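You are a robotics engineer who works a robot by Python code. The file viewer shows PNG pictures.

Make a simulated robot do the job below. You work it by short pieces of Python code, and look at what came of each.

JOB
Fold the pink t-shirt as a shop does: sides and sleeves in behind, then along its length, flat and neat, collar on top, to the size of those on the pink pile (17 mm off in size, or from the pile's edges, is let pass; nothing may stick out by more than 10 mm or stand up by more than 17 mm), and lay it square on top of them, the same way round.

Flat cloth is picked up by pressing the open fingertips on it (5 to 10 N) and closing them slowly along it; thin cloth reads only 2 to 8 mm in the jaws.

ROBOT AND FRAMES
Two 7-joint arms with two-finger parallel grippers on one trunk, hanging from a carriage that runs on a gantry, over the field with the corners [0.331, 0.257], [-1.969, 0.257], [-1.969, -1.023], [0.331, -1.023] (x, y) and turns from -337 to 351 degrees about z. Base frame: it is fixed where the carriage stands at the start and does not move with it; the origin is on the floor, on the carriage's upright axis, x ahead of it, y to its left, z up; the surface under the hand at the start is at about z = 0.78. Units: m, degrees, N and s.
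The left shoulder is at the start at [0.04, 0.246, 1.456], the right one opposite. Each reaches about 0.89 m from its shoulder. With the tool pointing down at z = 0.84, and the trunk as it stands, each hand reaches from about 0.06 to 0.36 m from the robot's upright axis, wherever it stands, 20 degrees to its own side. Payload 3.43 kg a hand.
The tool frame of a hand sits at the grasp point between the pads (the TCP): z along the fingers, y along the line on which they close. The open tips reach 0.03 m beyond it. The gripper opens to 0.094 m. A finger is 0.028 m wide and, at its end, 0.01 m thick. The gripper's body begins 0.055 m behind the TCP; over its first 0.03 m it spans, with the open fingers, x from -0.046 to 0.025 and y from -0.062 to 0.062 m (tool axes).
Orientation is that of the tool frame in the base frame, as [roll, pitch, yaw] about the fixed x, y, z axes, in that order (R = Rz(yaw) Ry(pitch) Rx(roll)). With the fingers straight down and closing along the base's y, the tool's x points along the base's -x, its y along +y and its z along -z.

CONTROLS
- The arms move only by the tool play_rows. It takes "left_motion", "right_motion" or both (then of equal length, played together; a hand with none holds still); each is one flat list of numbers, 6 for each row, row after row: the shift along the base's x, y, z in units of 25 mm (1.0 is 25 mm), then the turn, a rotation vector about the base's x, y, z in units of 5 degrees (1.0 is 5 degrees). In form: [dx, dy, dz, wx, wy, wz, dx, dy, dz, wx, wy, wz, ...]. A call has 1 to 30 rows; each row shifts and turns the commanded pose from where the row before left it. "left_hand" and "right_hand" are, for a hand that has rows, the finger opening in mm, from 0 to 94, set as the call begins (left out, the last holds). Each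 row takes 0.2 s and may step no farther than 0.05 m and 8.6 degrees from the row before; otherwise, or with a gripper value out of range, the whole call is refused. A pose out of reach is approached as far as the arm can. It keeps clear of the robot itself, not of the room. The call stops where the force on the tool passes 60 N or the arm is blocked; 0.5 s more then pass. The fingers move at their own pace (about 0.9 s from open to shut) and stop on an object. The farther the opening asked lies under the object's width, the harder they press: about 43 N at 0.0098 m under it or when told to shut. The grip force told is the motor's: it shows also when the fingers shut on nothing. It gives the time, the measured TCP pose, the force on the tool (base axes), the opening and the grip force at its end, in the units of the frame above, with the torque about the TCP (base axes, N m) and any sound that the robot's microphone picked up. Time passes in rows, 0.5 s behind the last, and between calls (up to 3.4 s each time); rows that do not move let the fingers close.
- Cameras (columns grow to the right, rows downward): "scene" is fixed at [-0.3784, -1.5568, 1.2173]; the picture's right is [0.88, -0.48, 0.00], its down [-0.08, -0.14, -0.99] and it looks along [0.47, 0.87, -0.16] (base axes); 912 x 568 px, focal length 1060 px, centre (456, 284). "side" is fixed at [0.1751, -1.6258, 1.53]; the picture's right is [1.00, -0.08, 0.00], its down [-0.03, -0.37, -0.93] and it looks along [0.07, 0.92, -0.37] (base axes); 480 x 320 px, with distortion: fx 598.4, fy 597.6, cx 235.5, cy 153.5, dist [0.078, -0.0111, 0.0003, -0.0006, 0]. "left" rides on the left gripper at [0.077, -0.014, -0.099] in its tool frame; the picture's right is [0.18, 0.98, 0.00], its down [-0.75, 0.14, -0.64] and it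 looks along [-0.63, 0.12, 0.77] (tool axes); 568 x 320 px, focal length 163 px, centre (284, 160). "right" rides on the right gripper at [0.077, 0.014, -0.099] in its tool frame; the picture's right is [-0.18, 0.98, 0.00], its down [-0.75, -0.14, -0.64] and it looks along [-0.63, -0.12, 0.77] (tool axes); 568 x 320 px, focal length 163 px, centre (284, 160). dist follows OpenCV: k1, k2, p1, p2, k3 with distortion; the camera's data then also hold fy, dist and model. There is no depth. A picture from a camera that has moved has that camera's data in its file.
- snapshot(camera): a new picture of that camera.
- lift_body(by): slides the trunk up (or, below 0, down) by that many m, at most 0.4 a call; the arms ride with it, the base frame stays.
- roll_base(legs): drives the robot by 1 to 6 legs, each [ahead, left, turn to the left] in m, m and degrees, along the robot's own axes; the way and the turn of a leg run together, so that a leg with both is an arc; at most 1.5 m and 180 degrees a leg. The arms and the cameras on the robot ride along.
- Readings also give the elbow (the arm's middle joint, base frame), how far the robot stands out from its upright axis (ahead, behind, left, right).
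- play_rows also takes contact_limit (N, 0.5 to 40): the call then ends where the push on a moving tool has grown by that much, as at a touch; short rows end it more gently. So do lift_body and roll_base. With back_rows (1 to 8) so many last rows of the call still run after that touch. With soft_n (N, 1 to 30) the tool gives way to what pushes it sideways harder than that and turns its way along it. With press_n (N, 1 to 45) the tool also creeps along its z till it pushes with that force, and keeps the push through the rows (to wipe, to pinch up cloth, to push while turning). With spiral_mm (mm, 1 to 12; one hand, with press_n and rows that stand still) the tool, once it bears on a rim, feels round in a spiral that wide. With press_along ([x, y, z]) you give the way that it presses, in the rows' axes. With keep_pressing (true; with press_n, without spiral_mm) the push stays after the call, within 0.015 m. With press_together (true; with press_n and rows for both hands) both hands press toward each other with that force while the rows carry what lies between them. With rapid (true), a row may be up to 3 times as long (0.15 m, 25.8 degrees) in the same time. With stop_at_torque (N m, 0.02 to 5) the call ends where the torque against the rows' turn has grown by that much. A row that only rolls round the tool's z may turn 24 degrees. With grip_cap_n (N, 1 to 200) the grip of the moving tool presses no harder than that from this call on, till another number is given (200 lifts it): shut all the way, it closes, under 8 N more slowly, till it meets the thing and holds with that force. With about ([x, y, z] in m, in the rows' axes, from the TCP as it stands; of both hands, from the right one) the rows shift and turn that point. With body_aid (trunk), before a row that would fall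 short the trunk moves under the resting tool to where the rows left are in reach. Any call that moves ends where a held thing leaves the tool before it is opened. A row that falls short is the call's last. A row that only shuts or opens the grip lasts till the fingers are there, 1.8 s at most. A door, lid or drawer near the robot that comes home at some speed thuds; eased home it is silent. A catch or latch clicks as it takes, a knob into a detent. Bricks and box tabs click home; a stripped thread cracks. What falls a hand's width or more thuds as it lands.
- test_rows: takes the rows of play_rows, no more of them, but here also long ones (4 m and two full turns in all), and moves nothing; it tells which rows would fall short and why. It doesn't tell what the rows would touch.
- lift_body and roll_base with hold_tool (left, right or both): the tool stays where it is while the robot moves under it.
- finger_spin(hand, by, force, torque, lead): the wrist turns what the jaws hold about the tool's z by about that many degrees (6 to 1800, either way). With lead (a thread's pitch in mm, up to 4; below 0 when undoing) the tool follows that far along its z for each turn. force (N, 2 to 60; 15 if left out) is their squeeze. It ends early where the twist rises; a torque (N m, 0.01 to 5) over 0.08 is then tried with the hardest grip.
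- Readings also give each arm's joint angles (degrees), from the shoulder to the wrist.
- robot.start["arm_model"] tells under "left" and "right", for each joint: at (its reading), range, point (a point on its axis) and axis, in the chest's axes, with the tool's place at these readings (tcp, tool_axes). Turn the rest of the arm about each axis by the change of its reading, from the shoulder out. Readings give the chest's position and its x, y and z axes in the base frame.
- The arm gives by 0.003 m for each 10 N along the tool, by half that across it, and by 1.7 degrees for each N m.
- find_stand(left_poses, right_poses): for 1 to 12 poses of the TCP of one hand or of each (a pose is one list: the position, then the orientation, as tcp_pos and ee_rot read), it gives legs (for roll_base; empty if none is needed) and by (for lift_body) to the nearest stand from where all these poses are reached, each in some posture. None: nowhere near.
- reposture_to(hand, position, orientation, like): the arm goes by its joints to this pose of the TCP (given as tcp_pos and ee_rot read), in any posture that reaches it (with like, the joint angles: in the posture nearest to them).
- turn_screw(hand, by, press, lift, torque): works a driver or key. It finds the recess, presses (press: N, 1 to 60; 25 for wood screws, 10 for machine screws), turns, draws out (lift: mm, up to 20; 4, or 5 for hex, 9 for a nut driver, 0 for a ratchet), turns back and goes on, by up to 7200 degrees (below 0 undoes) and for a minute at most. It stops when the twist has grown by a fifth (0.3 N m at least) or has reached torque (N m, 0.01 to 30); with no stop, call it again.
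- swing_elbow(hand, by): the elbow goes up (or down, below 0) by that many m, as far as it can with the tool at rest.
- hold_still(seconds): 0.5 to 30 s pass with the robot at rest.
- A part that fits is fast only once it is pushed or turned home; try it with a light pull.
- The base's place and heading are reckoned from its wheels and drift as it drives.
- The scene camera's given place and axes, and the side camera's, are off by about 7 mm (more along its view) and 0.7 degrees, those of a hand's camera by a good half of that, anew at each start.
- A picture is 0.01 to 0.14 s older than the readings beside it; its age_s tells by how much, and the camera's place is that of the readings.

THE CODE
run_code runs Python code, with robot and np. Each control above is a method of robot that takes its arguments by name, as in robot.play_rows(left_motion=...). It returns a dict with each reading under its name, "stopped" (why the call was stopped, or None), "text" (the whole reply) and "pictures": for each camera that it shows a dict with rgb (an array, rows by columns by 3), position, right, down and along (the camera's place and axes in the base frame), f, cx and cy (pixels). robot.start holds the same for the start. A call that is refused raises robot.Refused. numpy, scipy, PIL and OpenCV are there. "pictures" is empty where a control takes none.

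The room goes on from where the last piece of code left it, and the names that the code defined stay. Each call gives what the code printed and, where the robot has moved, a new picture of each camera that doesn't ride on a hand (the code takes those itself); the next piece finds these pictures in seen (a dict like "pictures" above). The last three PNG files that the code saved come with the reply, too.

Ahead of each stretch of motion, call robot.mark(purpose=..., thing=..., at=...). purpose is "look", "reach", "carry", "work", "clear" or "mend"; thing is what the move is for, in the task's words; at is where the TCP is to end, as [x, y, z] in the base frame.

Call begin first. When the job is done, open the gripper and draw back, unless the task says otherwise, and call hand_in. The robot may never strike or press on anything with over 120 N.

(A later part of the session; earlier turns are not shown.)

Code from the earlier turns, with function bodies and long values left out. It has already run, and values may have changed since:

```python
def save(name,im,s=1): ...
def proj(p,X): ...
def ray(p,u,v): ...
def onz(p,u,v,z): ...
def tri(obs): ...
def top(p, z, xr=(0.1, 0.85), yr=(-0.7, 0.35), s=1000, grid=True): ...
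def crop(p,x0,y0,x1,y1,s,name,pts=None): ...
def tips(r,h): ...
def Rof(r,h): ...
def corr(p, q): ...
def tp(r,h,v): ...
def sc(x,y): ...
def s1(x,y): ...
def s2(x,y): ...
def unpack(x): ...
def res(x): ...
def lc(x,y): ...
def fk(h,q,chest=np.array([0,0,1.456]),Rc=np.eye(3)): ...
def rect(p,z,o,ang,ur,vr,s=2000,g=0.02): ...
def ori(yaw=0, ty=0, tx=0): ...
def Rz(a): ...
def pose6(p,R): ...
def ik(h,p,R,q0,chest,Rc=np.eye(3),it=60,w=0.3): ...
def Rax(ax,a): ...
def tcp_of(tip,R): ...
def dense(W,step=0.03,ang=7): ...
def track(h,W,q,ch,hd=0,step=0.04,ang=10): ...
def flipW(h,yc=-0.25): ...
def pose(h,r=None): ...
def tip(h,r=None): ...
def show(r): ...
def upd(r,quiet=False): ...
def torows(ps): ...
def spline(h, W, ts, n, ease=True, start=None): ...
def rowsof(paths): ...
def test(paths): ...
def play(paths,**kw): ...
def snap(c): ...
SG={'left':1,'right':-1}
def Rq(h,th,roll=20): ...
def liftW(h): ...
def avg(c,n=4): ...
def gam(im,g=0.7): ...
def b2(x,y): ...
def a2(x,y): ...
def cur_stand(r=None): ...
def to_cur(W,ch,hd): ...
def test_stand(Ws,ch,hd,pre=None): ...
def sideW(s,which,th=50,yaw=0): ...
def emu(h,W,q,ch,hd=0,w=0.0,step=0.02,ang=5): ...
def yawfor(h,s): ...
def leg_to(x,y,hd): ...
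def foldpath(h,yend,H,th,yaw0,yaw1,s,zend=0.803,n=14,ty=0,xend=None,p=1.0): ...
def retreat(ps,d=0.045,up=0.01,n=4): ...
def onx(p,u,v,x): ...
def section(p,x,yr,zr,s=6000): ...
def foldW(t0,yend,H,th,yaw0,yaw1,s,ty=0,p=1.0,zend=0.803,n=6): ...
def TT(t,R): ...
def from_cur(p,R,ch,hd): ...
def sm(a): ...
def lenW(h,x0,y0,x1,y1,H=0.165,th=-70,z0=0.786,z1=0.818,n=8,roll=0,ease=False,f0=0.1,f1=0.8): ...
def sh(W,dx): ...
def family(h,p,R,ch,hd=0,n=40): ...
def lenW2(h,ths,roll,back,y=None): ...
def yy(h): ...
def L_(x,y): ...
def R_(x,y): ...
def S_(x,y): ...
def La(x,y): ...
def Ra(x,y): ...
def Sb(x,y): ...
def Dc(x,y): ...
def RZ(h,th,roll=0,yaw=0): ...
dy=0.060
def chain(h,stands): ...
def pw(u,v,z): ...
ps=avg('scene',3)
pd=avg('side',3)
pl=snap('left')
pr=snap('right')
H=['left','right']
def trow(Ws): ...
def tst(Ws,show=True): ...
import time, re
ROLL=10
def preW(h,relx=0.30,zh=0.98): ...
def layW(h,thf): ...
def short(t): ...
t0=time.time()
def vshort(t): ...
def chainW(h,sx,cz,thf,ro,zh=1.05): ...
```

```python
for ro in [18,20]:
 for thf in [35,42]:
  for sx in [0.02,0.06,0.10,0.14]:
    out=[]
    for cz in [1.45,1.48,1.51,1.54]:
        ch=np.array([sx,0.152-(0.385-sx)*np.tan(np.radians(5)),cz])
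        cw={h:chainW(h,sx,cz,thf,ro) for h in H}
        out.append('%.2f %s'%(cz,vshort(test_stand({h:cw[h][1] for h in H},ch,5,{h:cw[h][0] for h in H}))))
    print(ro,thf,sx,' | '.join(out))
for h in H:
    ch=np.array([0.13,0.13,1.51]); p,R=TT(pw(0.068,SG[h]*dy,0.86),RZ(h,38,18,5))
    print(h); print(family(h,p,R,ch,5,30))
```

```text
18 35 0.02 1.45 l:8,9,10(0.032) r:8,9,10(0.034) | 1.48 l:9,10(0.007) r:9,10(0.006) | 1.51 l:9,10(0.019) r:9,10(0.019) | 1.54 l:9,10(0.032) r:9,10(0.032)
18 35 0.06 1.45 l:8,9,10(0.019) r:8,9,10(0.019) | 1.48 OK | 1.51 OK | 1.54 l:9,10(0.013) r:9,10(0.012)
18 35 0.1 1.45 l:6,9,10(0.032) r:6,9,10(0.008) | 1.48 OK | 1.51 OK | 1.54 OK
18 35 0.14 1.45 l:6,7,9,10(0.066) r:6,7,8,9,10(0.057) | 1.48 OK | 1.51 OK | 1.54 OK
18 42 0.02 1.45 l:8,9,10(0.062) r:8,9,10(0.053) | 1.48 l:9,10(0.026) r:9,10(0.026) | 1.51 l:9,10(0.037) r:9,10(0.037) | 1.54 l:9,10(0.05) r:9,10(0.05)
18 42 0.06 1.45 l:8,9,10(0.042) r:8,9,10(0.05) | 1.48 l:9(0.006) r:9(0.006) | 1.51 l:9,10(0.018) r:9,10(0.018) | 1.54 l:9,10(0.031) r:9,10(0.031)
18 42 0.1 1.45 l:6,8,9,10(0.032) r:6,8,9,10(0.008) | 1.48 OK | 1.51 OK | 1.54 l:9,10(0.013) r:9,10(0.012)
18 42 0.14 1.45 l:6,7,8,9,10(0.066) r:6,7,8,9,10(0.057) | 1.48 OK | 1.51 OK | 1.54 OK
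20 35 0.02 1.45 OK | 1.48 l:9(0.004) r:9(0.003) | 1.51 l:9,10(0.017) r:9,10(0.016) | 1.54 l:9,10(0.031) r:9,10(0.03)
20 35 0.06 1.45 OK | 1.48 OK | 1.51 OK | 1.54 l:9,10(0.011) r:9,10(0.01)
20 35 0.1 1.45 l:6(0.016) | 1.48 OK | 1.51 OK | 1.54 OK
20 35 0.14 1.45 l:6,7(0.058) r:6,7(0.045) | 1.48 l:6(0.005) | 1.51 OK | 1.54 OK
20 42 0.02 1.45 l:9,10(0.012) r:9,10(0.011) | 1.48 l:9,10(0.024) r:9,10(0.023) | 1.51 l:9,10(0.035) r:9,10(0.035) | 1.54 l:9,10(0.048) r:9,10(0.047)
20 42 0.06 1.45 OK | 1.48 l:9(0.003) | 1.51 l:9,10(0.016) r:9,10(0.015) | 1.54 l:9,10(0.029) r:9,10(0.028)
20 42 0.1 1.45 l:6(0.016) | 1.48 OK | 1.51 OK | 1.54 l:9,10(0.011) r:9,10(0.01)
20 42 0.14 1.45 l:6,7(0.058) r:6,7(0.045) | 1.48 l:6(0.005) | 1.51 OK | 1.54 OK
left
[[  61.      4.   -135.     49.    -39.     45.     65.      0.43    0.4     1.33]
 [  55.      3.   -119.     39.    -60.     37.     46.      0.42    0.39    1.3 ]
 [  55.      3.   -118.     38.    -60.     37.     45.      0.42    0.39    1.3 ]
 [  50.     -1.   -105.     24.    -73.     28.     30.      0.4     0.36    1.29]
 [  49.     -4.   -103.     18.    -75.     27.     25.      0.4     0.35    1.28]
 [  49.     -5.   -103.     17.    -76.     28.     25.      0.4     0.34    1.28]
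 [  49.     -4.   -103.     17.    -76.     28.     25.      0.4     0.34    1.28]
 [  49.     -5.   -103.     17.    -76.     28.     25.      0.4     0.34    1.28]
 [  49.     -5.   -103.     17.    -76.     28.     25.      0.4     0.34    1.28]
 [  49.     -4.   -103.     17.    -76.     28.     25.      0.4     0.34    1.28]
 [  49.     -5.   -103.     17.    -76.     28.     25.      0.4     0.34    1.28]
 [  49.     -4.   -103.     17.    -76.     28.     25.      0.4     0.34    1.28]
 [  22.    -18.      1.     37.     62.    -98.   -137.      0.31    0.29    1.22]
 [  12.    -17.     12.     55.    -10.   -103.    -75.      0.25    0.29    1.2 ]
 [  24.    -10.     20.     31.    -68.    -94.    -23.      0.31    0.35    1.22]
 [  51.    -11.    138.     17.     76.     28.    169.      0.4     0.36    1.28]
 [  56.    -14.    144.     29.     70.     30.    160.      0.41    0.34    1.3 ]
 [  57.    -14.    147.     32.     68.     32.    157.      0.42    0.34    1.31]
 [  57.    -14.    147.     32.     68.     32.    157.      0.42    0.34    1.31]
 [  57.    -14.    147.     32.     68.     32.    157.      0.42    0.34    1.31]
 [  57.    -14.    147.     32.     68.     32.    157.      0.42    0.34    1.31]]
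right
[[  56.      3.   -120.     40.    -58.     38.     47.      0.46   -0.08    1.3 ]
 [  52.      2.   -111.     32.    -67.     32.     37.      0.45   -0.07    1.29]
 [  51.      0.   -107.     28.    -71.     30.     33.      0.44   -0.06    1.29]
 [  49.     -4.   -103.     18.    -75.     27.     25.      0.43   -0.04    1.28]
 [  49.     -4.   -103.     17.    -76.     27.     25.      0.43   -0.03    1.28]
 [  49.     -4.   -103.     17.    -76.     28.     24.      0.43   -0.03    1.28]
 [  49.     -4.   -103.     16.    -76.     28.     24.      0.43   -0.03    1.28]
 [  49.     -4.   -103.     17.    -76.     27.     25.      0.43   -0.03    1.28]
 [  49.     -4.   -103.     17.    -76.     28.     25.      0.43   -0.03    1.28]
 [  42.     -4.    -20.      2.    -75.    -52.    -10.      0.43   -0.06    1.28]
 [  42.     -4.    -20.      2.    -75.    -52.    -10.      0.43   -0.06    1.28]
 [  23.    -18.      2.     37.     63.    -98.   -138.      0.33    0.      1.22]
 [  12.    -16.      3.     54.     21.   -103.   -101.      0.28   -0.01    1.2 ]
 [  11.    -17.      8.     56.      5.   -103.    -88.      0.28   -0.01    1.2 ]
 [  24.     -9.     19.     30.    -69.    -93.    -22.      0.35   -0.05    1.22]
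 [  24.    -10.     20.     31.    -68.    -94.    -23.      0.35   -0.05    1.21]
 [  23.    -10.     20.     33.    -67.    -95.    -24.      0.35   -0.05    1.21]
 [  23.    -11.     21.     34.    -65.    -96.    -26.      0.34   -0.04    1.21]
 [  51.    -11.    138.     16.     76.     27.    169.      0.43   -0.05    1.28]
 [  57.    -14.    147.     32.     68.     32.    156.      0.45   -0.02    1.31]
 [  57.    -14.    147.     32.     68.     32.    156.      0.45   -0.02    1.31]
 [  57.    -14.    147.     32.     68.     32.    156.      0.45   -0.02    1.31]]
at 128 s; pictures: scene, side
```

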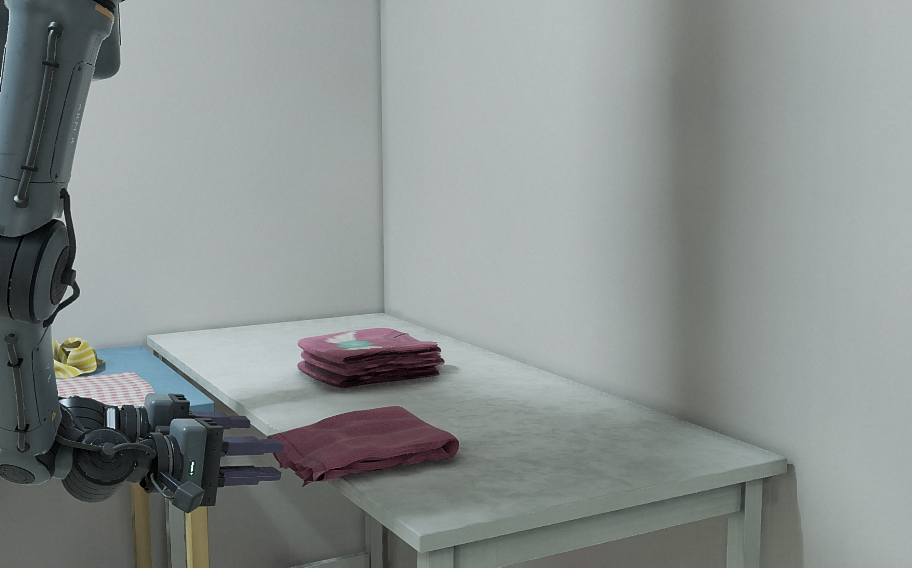

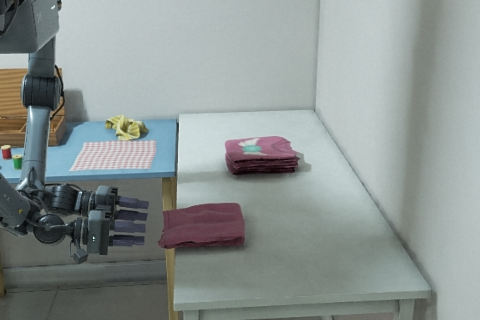

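```python
pts=[np.array([0.122,y,0.779]) for y in (-0.5,-0.45,-0.40,-0.36,-0.15,-0.10,-0.05)]
for h in H:
    p,R=pose(h); t=tip(h)
    for s in (-1,1):
        for e in (-1,1): pts.append(t+R[:,1]*s*0.012+R[:,0]*e*0.012)
a=crop(pd,105,170,265,290,7,None,pts); b=crop(ps,190,380,480,520,4,None,pts)
save('a.png',gam(a) if False else a); save('b.png',b)
c1=crop(pl,220,30,360,200,5,None); c2=crop(pr,210,30,350,200,5,None)
save('c.png',np.hstack([c1,c2]))
```

```text
at 128 s; pictures: a.png, b.png, c.png
```

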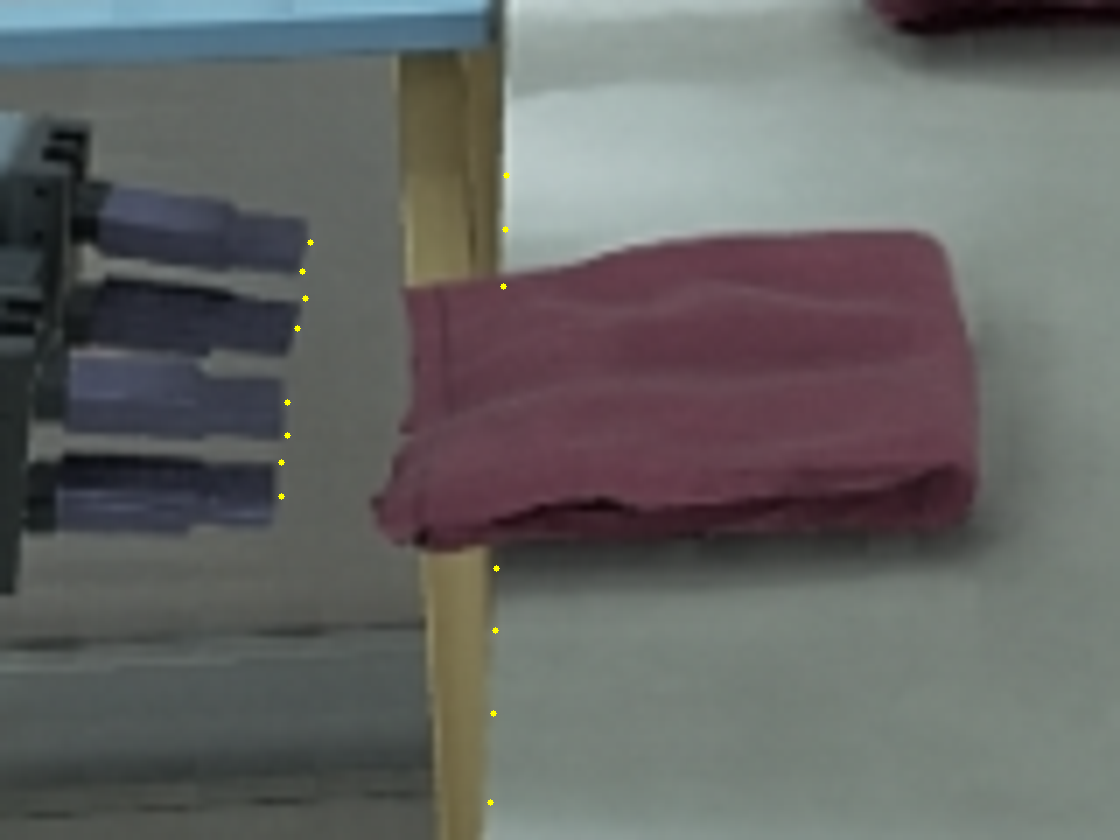

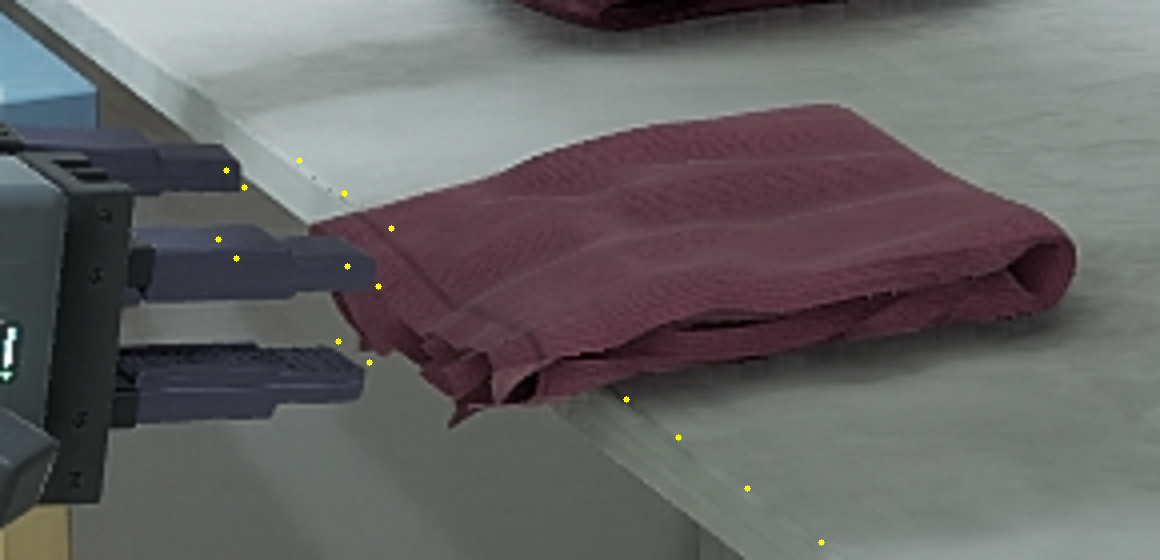

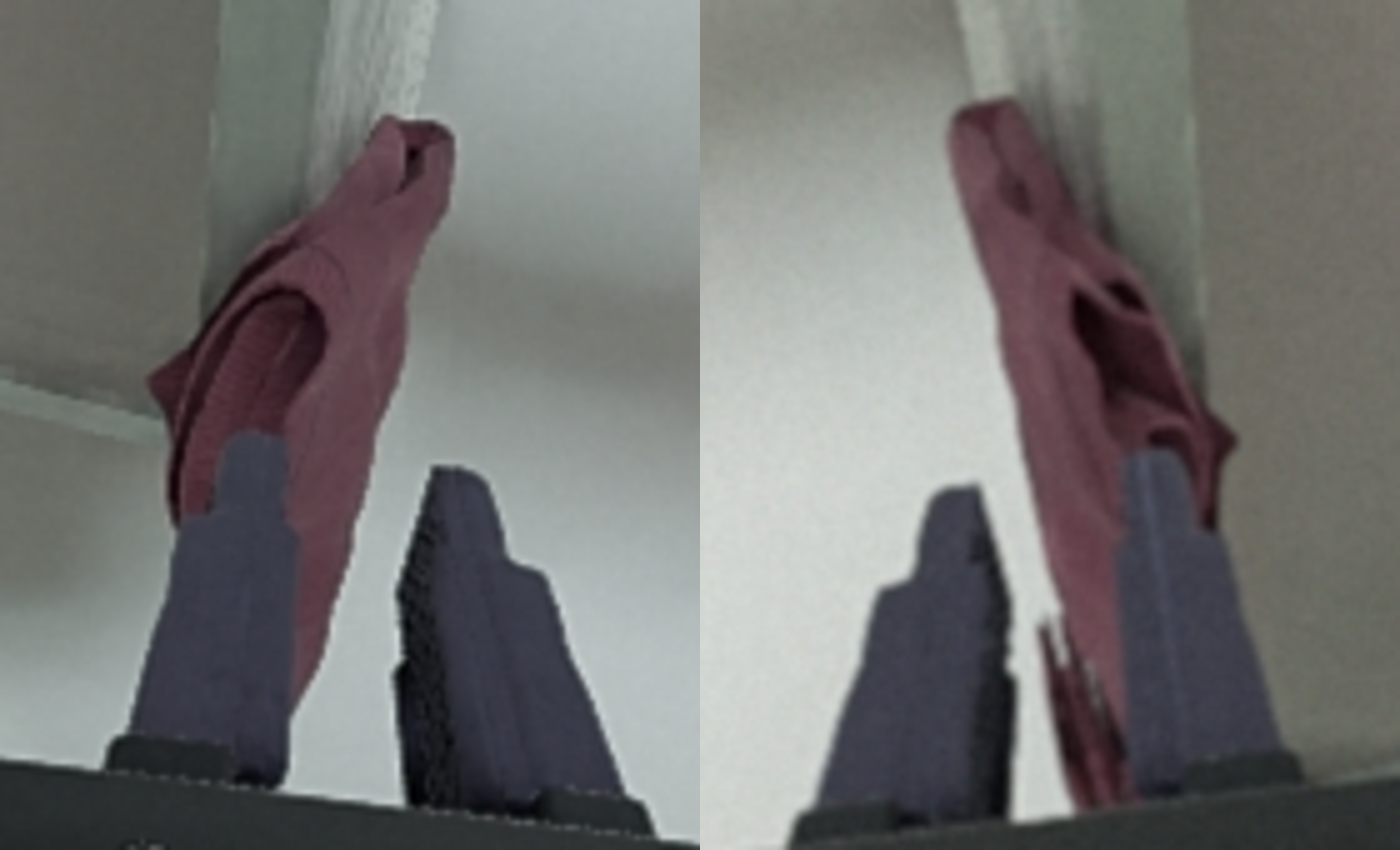

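```python
RO=19
paths={h:spline(h,[(np.array([0.062,yy(h),0.777]),Rq(h,-87,15)),(np.array([0.114,yy(h),0.774]),Rq(h,-88,RO))],[0.5,1],11) for h in H}
if test(paths):
    robot.mark(purpose='reach',thing='pink t-shirt',at=[float(v) for v in paths['right'][-1][0]])
    r=play(paths,left_hand=76,right_hand=76)
    print(tip('left'),tip('right'))
    ps=avg('scene',2); pd=avg('side',2); pl=snap('left'); pr=snap('right')
    save('a.png',crop(pd,105,170,265,290,7,None)); save('b.png',crop(ps,190,380,480,540,4,None))
    save('c.png',np.hstack([crop(pl,180,30,400,220,3.5,None),crop(pr,170,30,390,220,3.5,None)]))
```

```text
every row is in reach
t 130.8 stopped None base [-0.215, -0.2639, -0.4] [-0.2182, -0.2656, 1.4235]
left tip [ 0.1145 -0.199   0.7734] rot [92.0, 0.9, 71.1] F [-0.7, 0.2, -3.0] w 0.0763 0.1 q [-4.2, -2.5, -58.8, 24.9, 64.9, 44.6, -37.6] elb [-0.186, -0.061, 1.086]
right tip [ 0.1137 -0.3183  0.7738] rot [-91.9, 0.8, -71.1] F [2.1, -0.8, 2.7] w 0.0763 0.0 q [-5.0, -3.0, -56.7, 27.6, 60.8, 45.9, -43.0] elb [-0.192, -0.468, 1.086]
["left joints allow a turn about the tool's z of: [70.0, -330.0]", "right joints allow a turn about the tool's z of: [330.0, -40.0]"]
[ 0.1145 -0.199   0.7734] [ 0.1137 -0.3183  0.7738]
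at 131 s; pictures: scene, side, a.png, b.png, c.png
```

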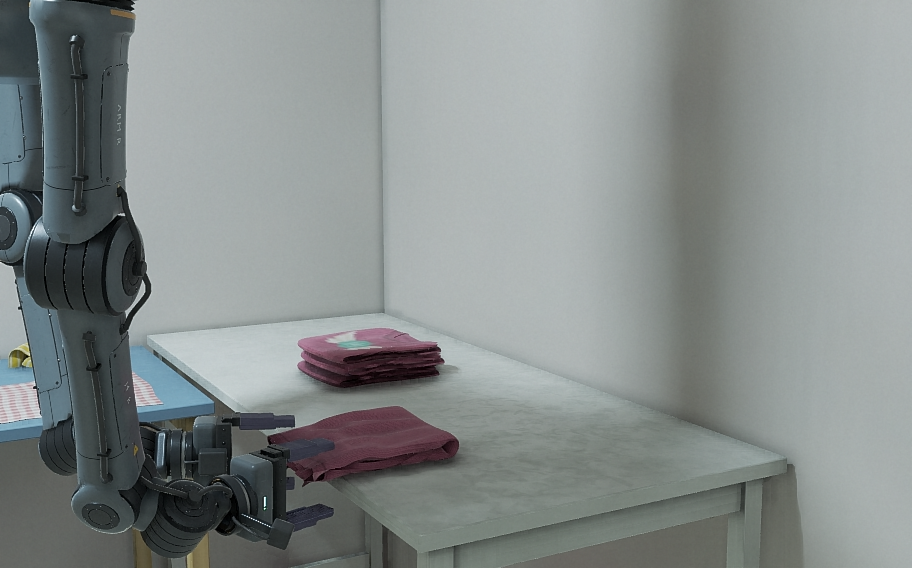

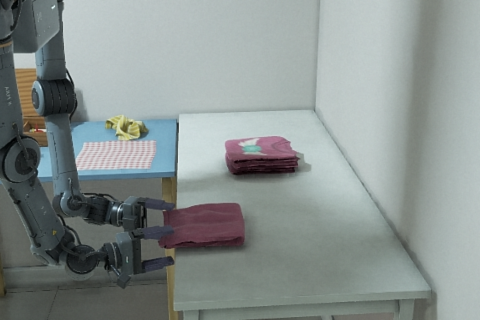

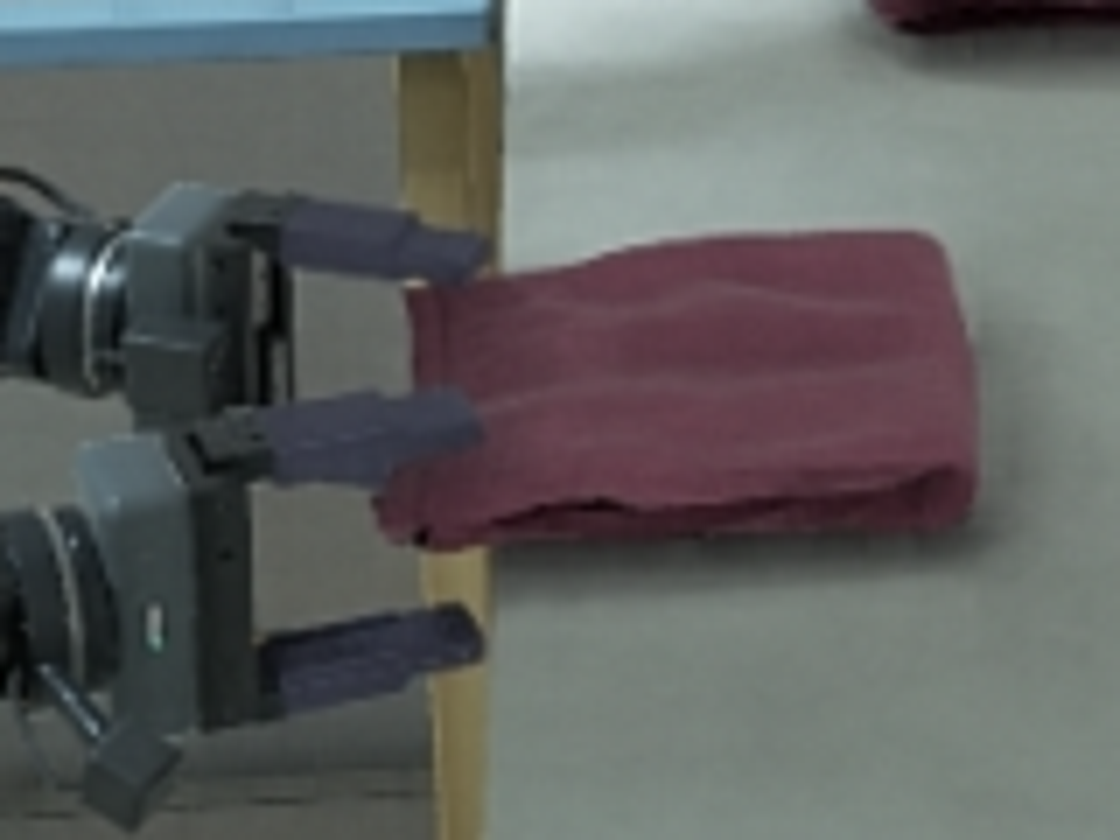

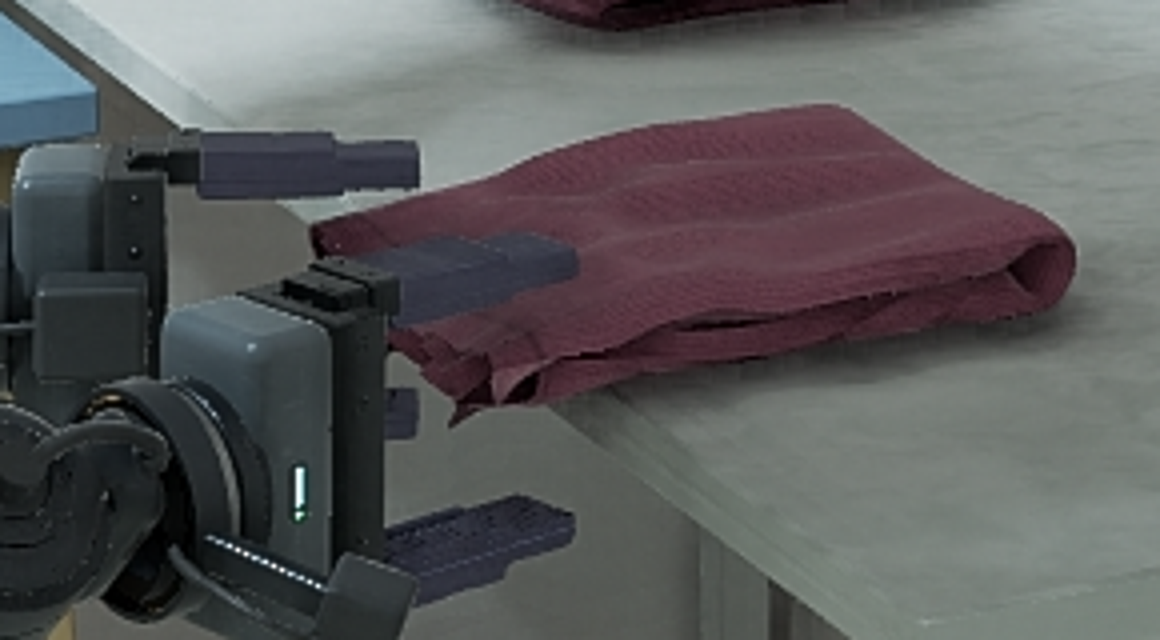

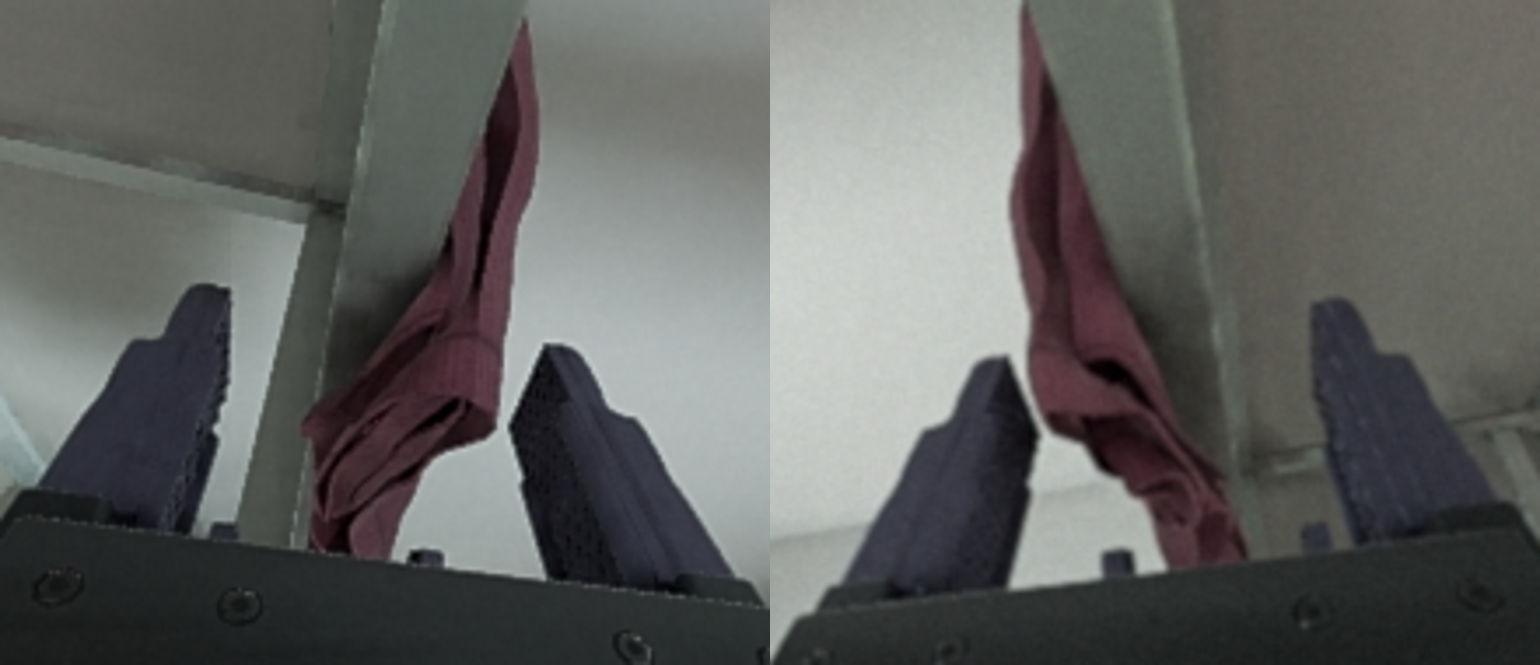

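```python
d=np.array([[0,0,4],[0,0,4],[-1,0,3],[-1.5,0,2],[-1.5,0,0],[0,0,0],[0,0,0],[0,0,0]])/25
rows=[float(v) for r_ in d for v in list(r_)+[0,0,0]]
robot.mark(purpose='reach',thing='pink t-shirt',at=[float(v) for v in pose('right')[0]+d.sum(0)*0.025])
r=upd(robot.play_rows(left_motion=rows,right_motion=rows,left_hand=0,right_hand=0,grip_cap_n=25))
ps=avg('scene',2); pd=avg('side',2); pl=snap('left'); pr=snap('right')
save('a.png',crop(pd,105,170,265,290,7,None)); save('b.png',crop(ps,190,380,480,540,4,None))
save('c.png',np.hstack([crop(pl,180,30,400,220,3.5,None),crop(pr,170,30,390,220,3.5,None)]))
```

```text
t 133.0 stopped None base [-0.215, -0.2639, -0.4] [-0.2182, -0.2654, 1.423]
left tip [ 0.1102 -0.1985  0.7867] rot [92.2, 0.8, 71.2] F [-0.2, -0.7, -1.5] w 0.0165 0.1 q [-5.6, 4.6, -68.0, 37.7, 66.7, 34.0, -39.8] elb [-0.199, -0.021, 1.083]
right tip [ 0.11   -0.3178  0.7869] rot [-91.8, 1.0, -70.9] F [0.1, 0.2, 4.1] w 0.0179 0.0 q [-6.0, 2.6, -65.3, 37.0, 63.9, 37.1, -42.5] elb [-0.202, -0.499, 1.084]
["left joints allow a turn about the tool's z of: [150.0, -310.0]", "right joints allow a turn about the tool's z of: [310.0, -120.0]"]
at 134 s; pictures: scene, side, a.png, b.png, c.png
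```

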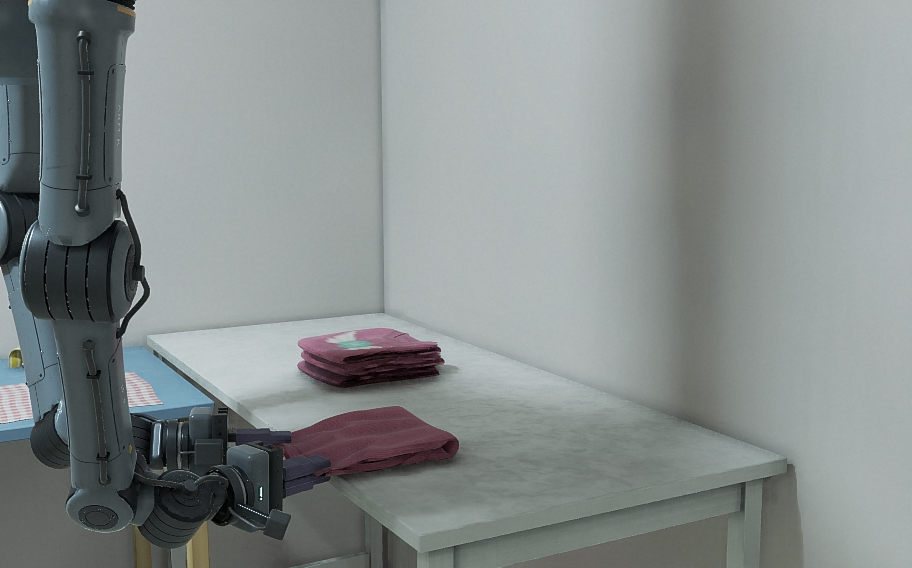

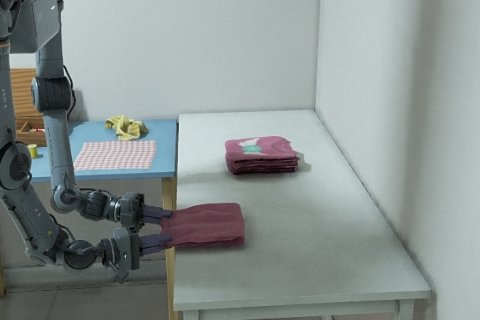

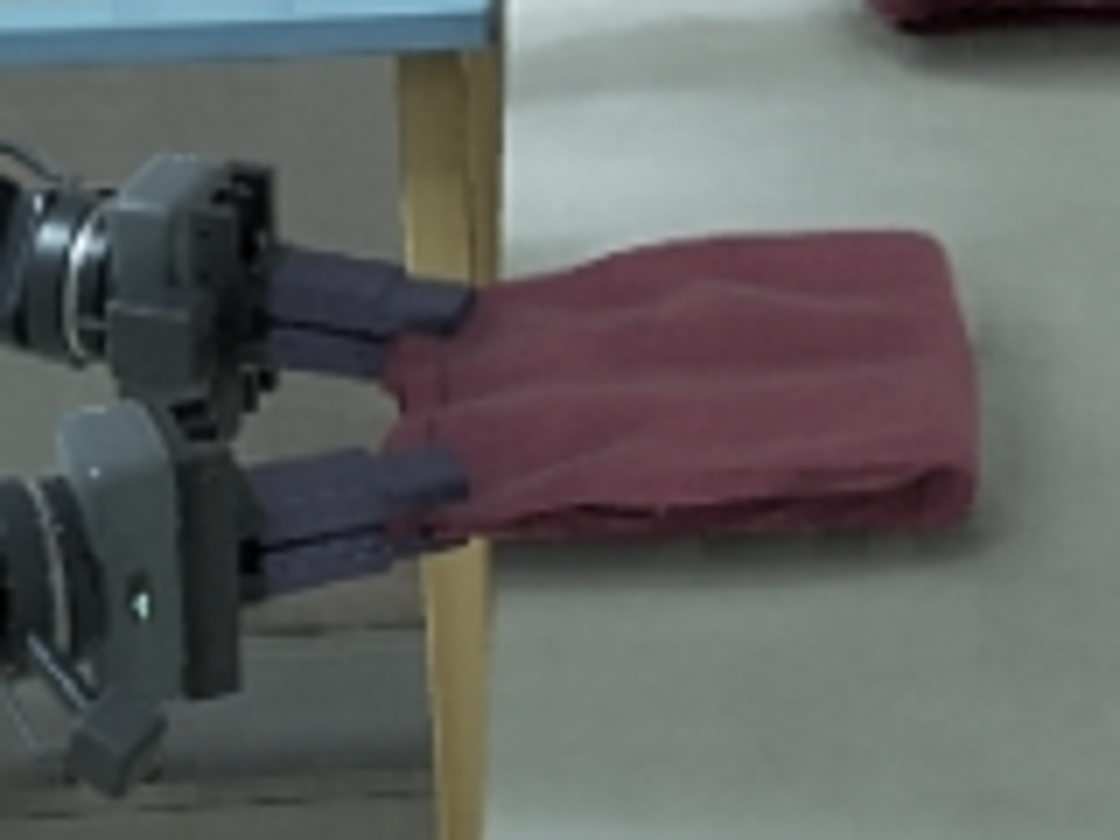

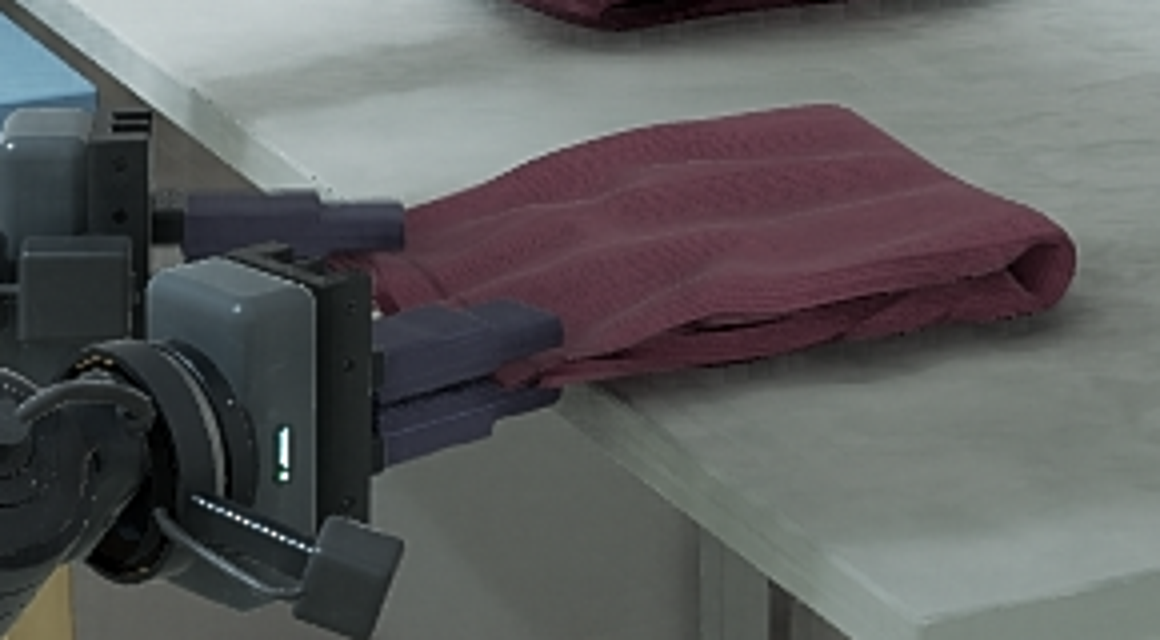

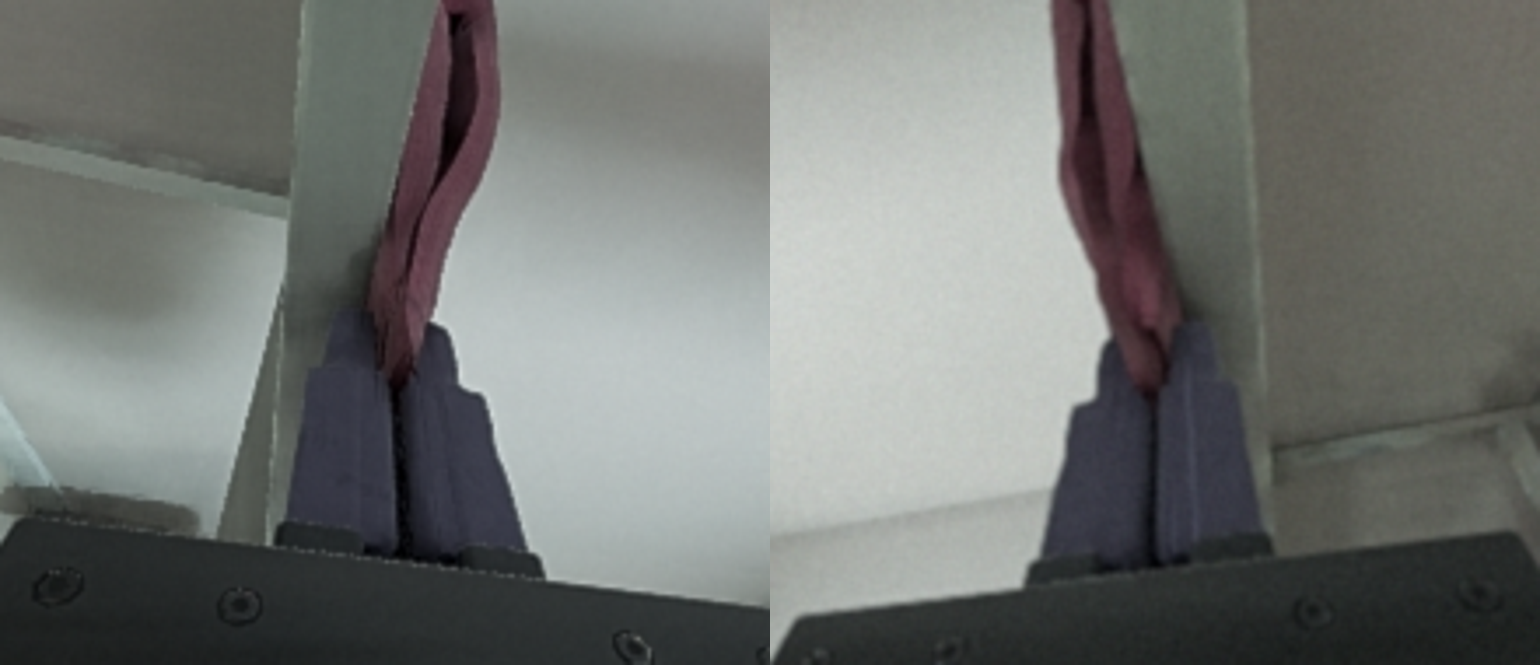

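```python
r=upd(robot.hold_still(seconds=0.5))
ps=avg('scene',3); pd=avg('side',3)
a=top(pd,0.795,(0.05,0.35),(-0.40,-0.12),2500); b=top(ps,0.795,(0.05,0.35),(-0.40,-0.12),2500)
save('a.png',np.hstack([a,b]))
def chain2(h,sx,cz,thf,ro,zh=1.05):
    c=cur_stand()[0]; dz=cz-c[2]; rel=pw(-0.10,0,0)[0]-sx
    pre=[((0.125,yy(h),0.94-dz),Rq(h,-55,ro)),((0.07,yy(h),1.02-dz),Rq(h,-20,ro)),((c[0]+rel,yy(h),zh-dz),Rq(h,0,ro))]
    v=SG[h]*dy
    lay=[(pw(-0.10,v,1.025),RZ(h,0,ro,5)),(pw(-0.02,v,0.96),RZ(h,thf*0.5,ro,5)),(pw(0.074,v,0.86),RZ(h,thf,ro,5)),(pw(0.12,v,0.885),RZ(h,thf*0.7,ro,5))]
    return [TT(np.array(t,float),R) for t,R in pre],[TT(t,R) for t,R in lay]
for sx in [0.10,0.12,0.14]:
    out=[]
    for cz in [1.49,1.51,1.53]:
        ch=np.array([sx,0.152-(0.385-sx)*np.tan(np.radians(5)),cz])
        cw={h:chain2(h,sx,cz,40,RO) for h in H}
        out.append('%.2f %s'%(cz,vshort(test_stand({h:cw[h][1] for h in H},ch,5,{h:cw[h][0] for h in H}))))
    print(sx,' | '.join(out))
```

```text
t 134.2 stopped None base [-0.215, -0.2639, -0.4] [-0.2181, -0.2655, 1.423]
left tip [ 0.1102 -0.1988  0.7866] rot [92.2, 0.8, 71.2] F [0.1, -1.0, -1.1] w 0.0073 29.7 q [-5.7, 4.6, -68.0, 37.7, 66.6, 33.9, -39.8] elb [-0.199, -0.021, 1.083]
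right tip [ 0.11   -0.3179  0.7868] rot [-91.8, 1.0, -70.9] F [0.0, 0.2, 4.0] w 0.0066 29.5 q [-6.0, 2.6, -65.3, 37.0, 63.9, 37.0, -42.5] elb [-0.202, -0.499, 1.084]
0.1 1.49 OK | 1.51 OK | 1.53 l:6(0.003) r:6(0.004)
0.12 1.49 OK | 1.51 OK | 1.53 OK
0.14 1.49 OK | 1.51 OK | 1.53 OK
at 134 s; pictures: scene, side, a.png
```

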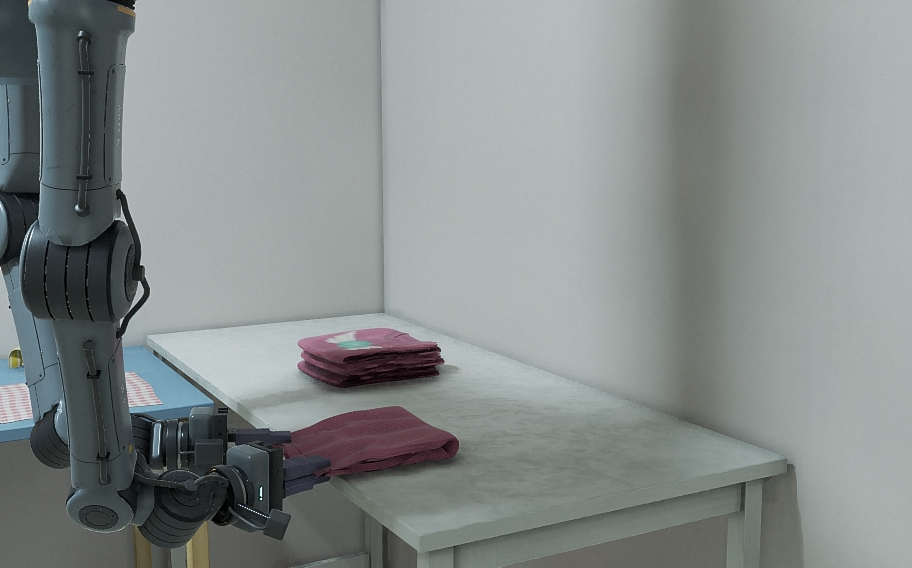

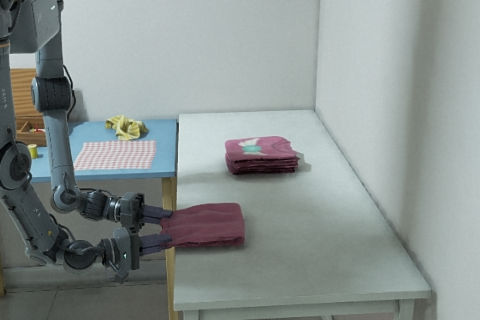

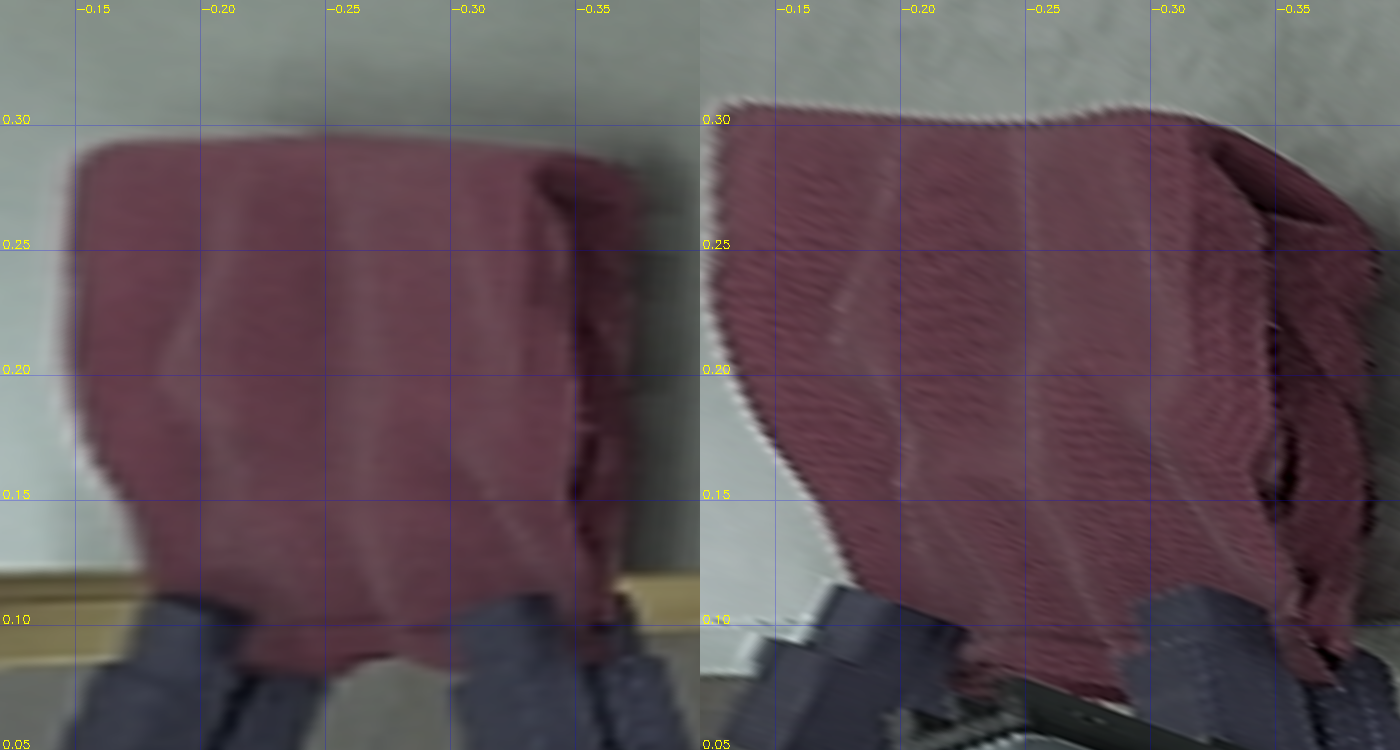

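```python
SX=0.125
robot.mark(purpose='carry',thing='pink t-shirt',at=[float(v) for v in pose('right')[0]+np.array([0,0,0.085])])
r=upd(robot.lift_body(by=0.085))
c=cur_stand()[0]; xh=c[0]+pw(-0.10,0,0)[0]-SX
paths={h:spline(h,[(np.array([0.110,yy(h),0.95]),Rq(h,-56,RO)),(np.array([0.06,yy(h),1.025]),Rq(h,-21,RO)),(np.array([xh,yy(h),1.05]),Rq(h,0,RO))],[0.33,0.66,1],18) for h in H}
if test(paths):
    robot.mark(purpose='carry',thing='pink t-shirt',at=[float(v) for v in paths['right'][-1][0]])
    r=play(paths)
    pl=snap('left'); pr=snap('right')
    save('c.png',np.vstack([pl['rgb'],pr['rgb']]),1.8)
```

```text
t 135.8 stopped None base [-0.215, -0.2639, -0.4] [-0.2182, -0.2655, 1.5085]
left tip [ 0.1102 -0.1989  0.8715] rot [92.1, 0.8, 71.3] F [-0.9, -0.8, -2.0] w 0.0073 29.5 q [-5.7, 4.2, -67.4, 37.2, 66.4, 34.5, -39.8] elb [-0.199, -0.023, 1.169]
right tip [ 0.1098 -0.3179  0.8719] rot [-91.9, 1.0, -70.9] F [1.3, 0.4, 2.2] w 0.0066 29.4 q [-5.7, 2.4, -65.8, 36.3, 64.4, 36.7, -41.8] elb [-0.201, -0.497, 1.169]
every row is in reach
t 140.3 stopped None base [-0.2151, -0.2639, -0.4] [-0.2181, -0.2655, 1.5078]
left tip [-0.0578 -0.1991  1.0506] rot [179.6, 19.2, 90.0] F [-0.8, 0.3, 0.1] w 0.007 28.4 q [22.9, 41.0, -70.3, 138.6, -80.9, -51.4, 74.9] elb [-0.059, 0.18, 1.259]
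right tip [-0.0575 -0.3196  1.0502] rot [-179.7, 18.7, -89.7] F [-1.6, 0.1, -0.3] w 0.0065 28.5 q [27.6, 37.4, -74.9, 137.0, -82.6, -51.2, 79.4] elb [-0.04, -0.694, 1.257]
["left joints allow a turn about the tool's z of: [250.0, -100.0]", "right joints allow a turn about the tool's z of: [90.0, -250.0]"]
at 142 s; pictures: scene, side, c.png
```

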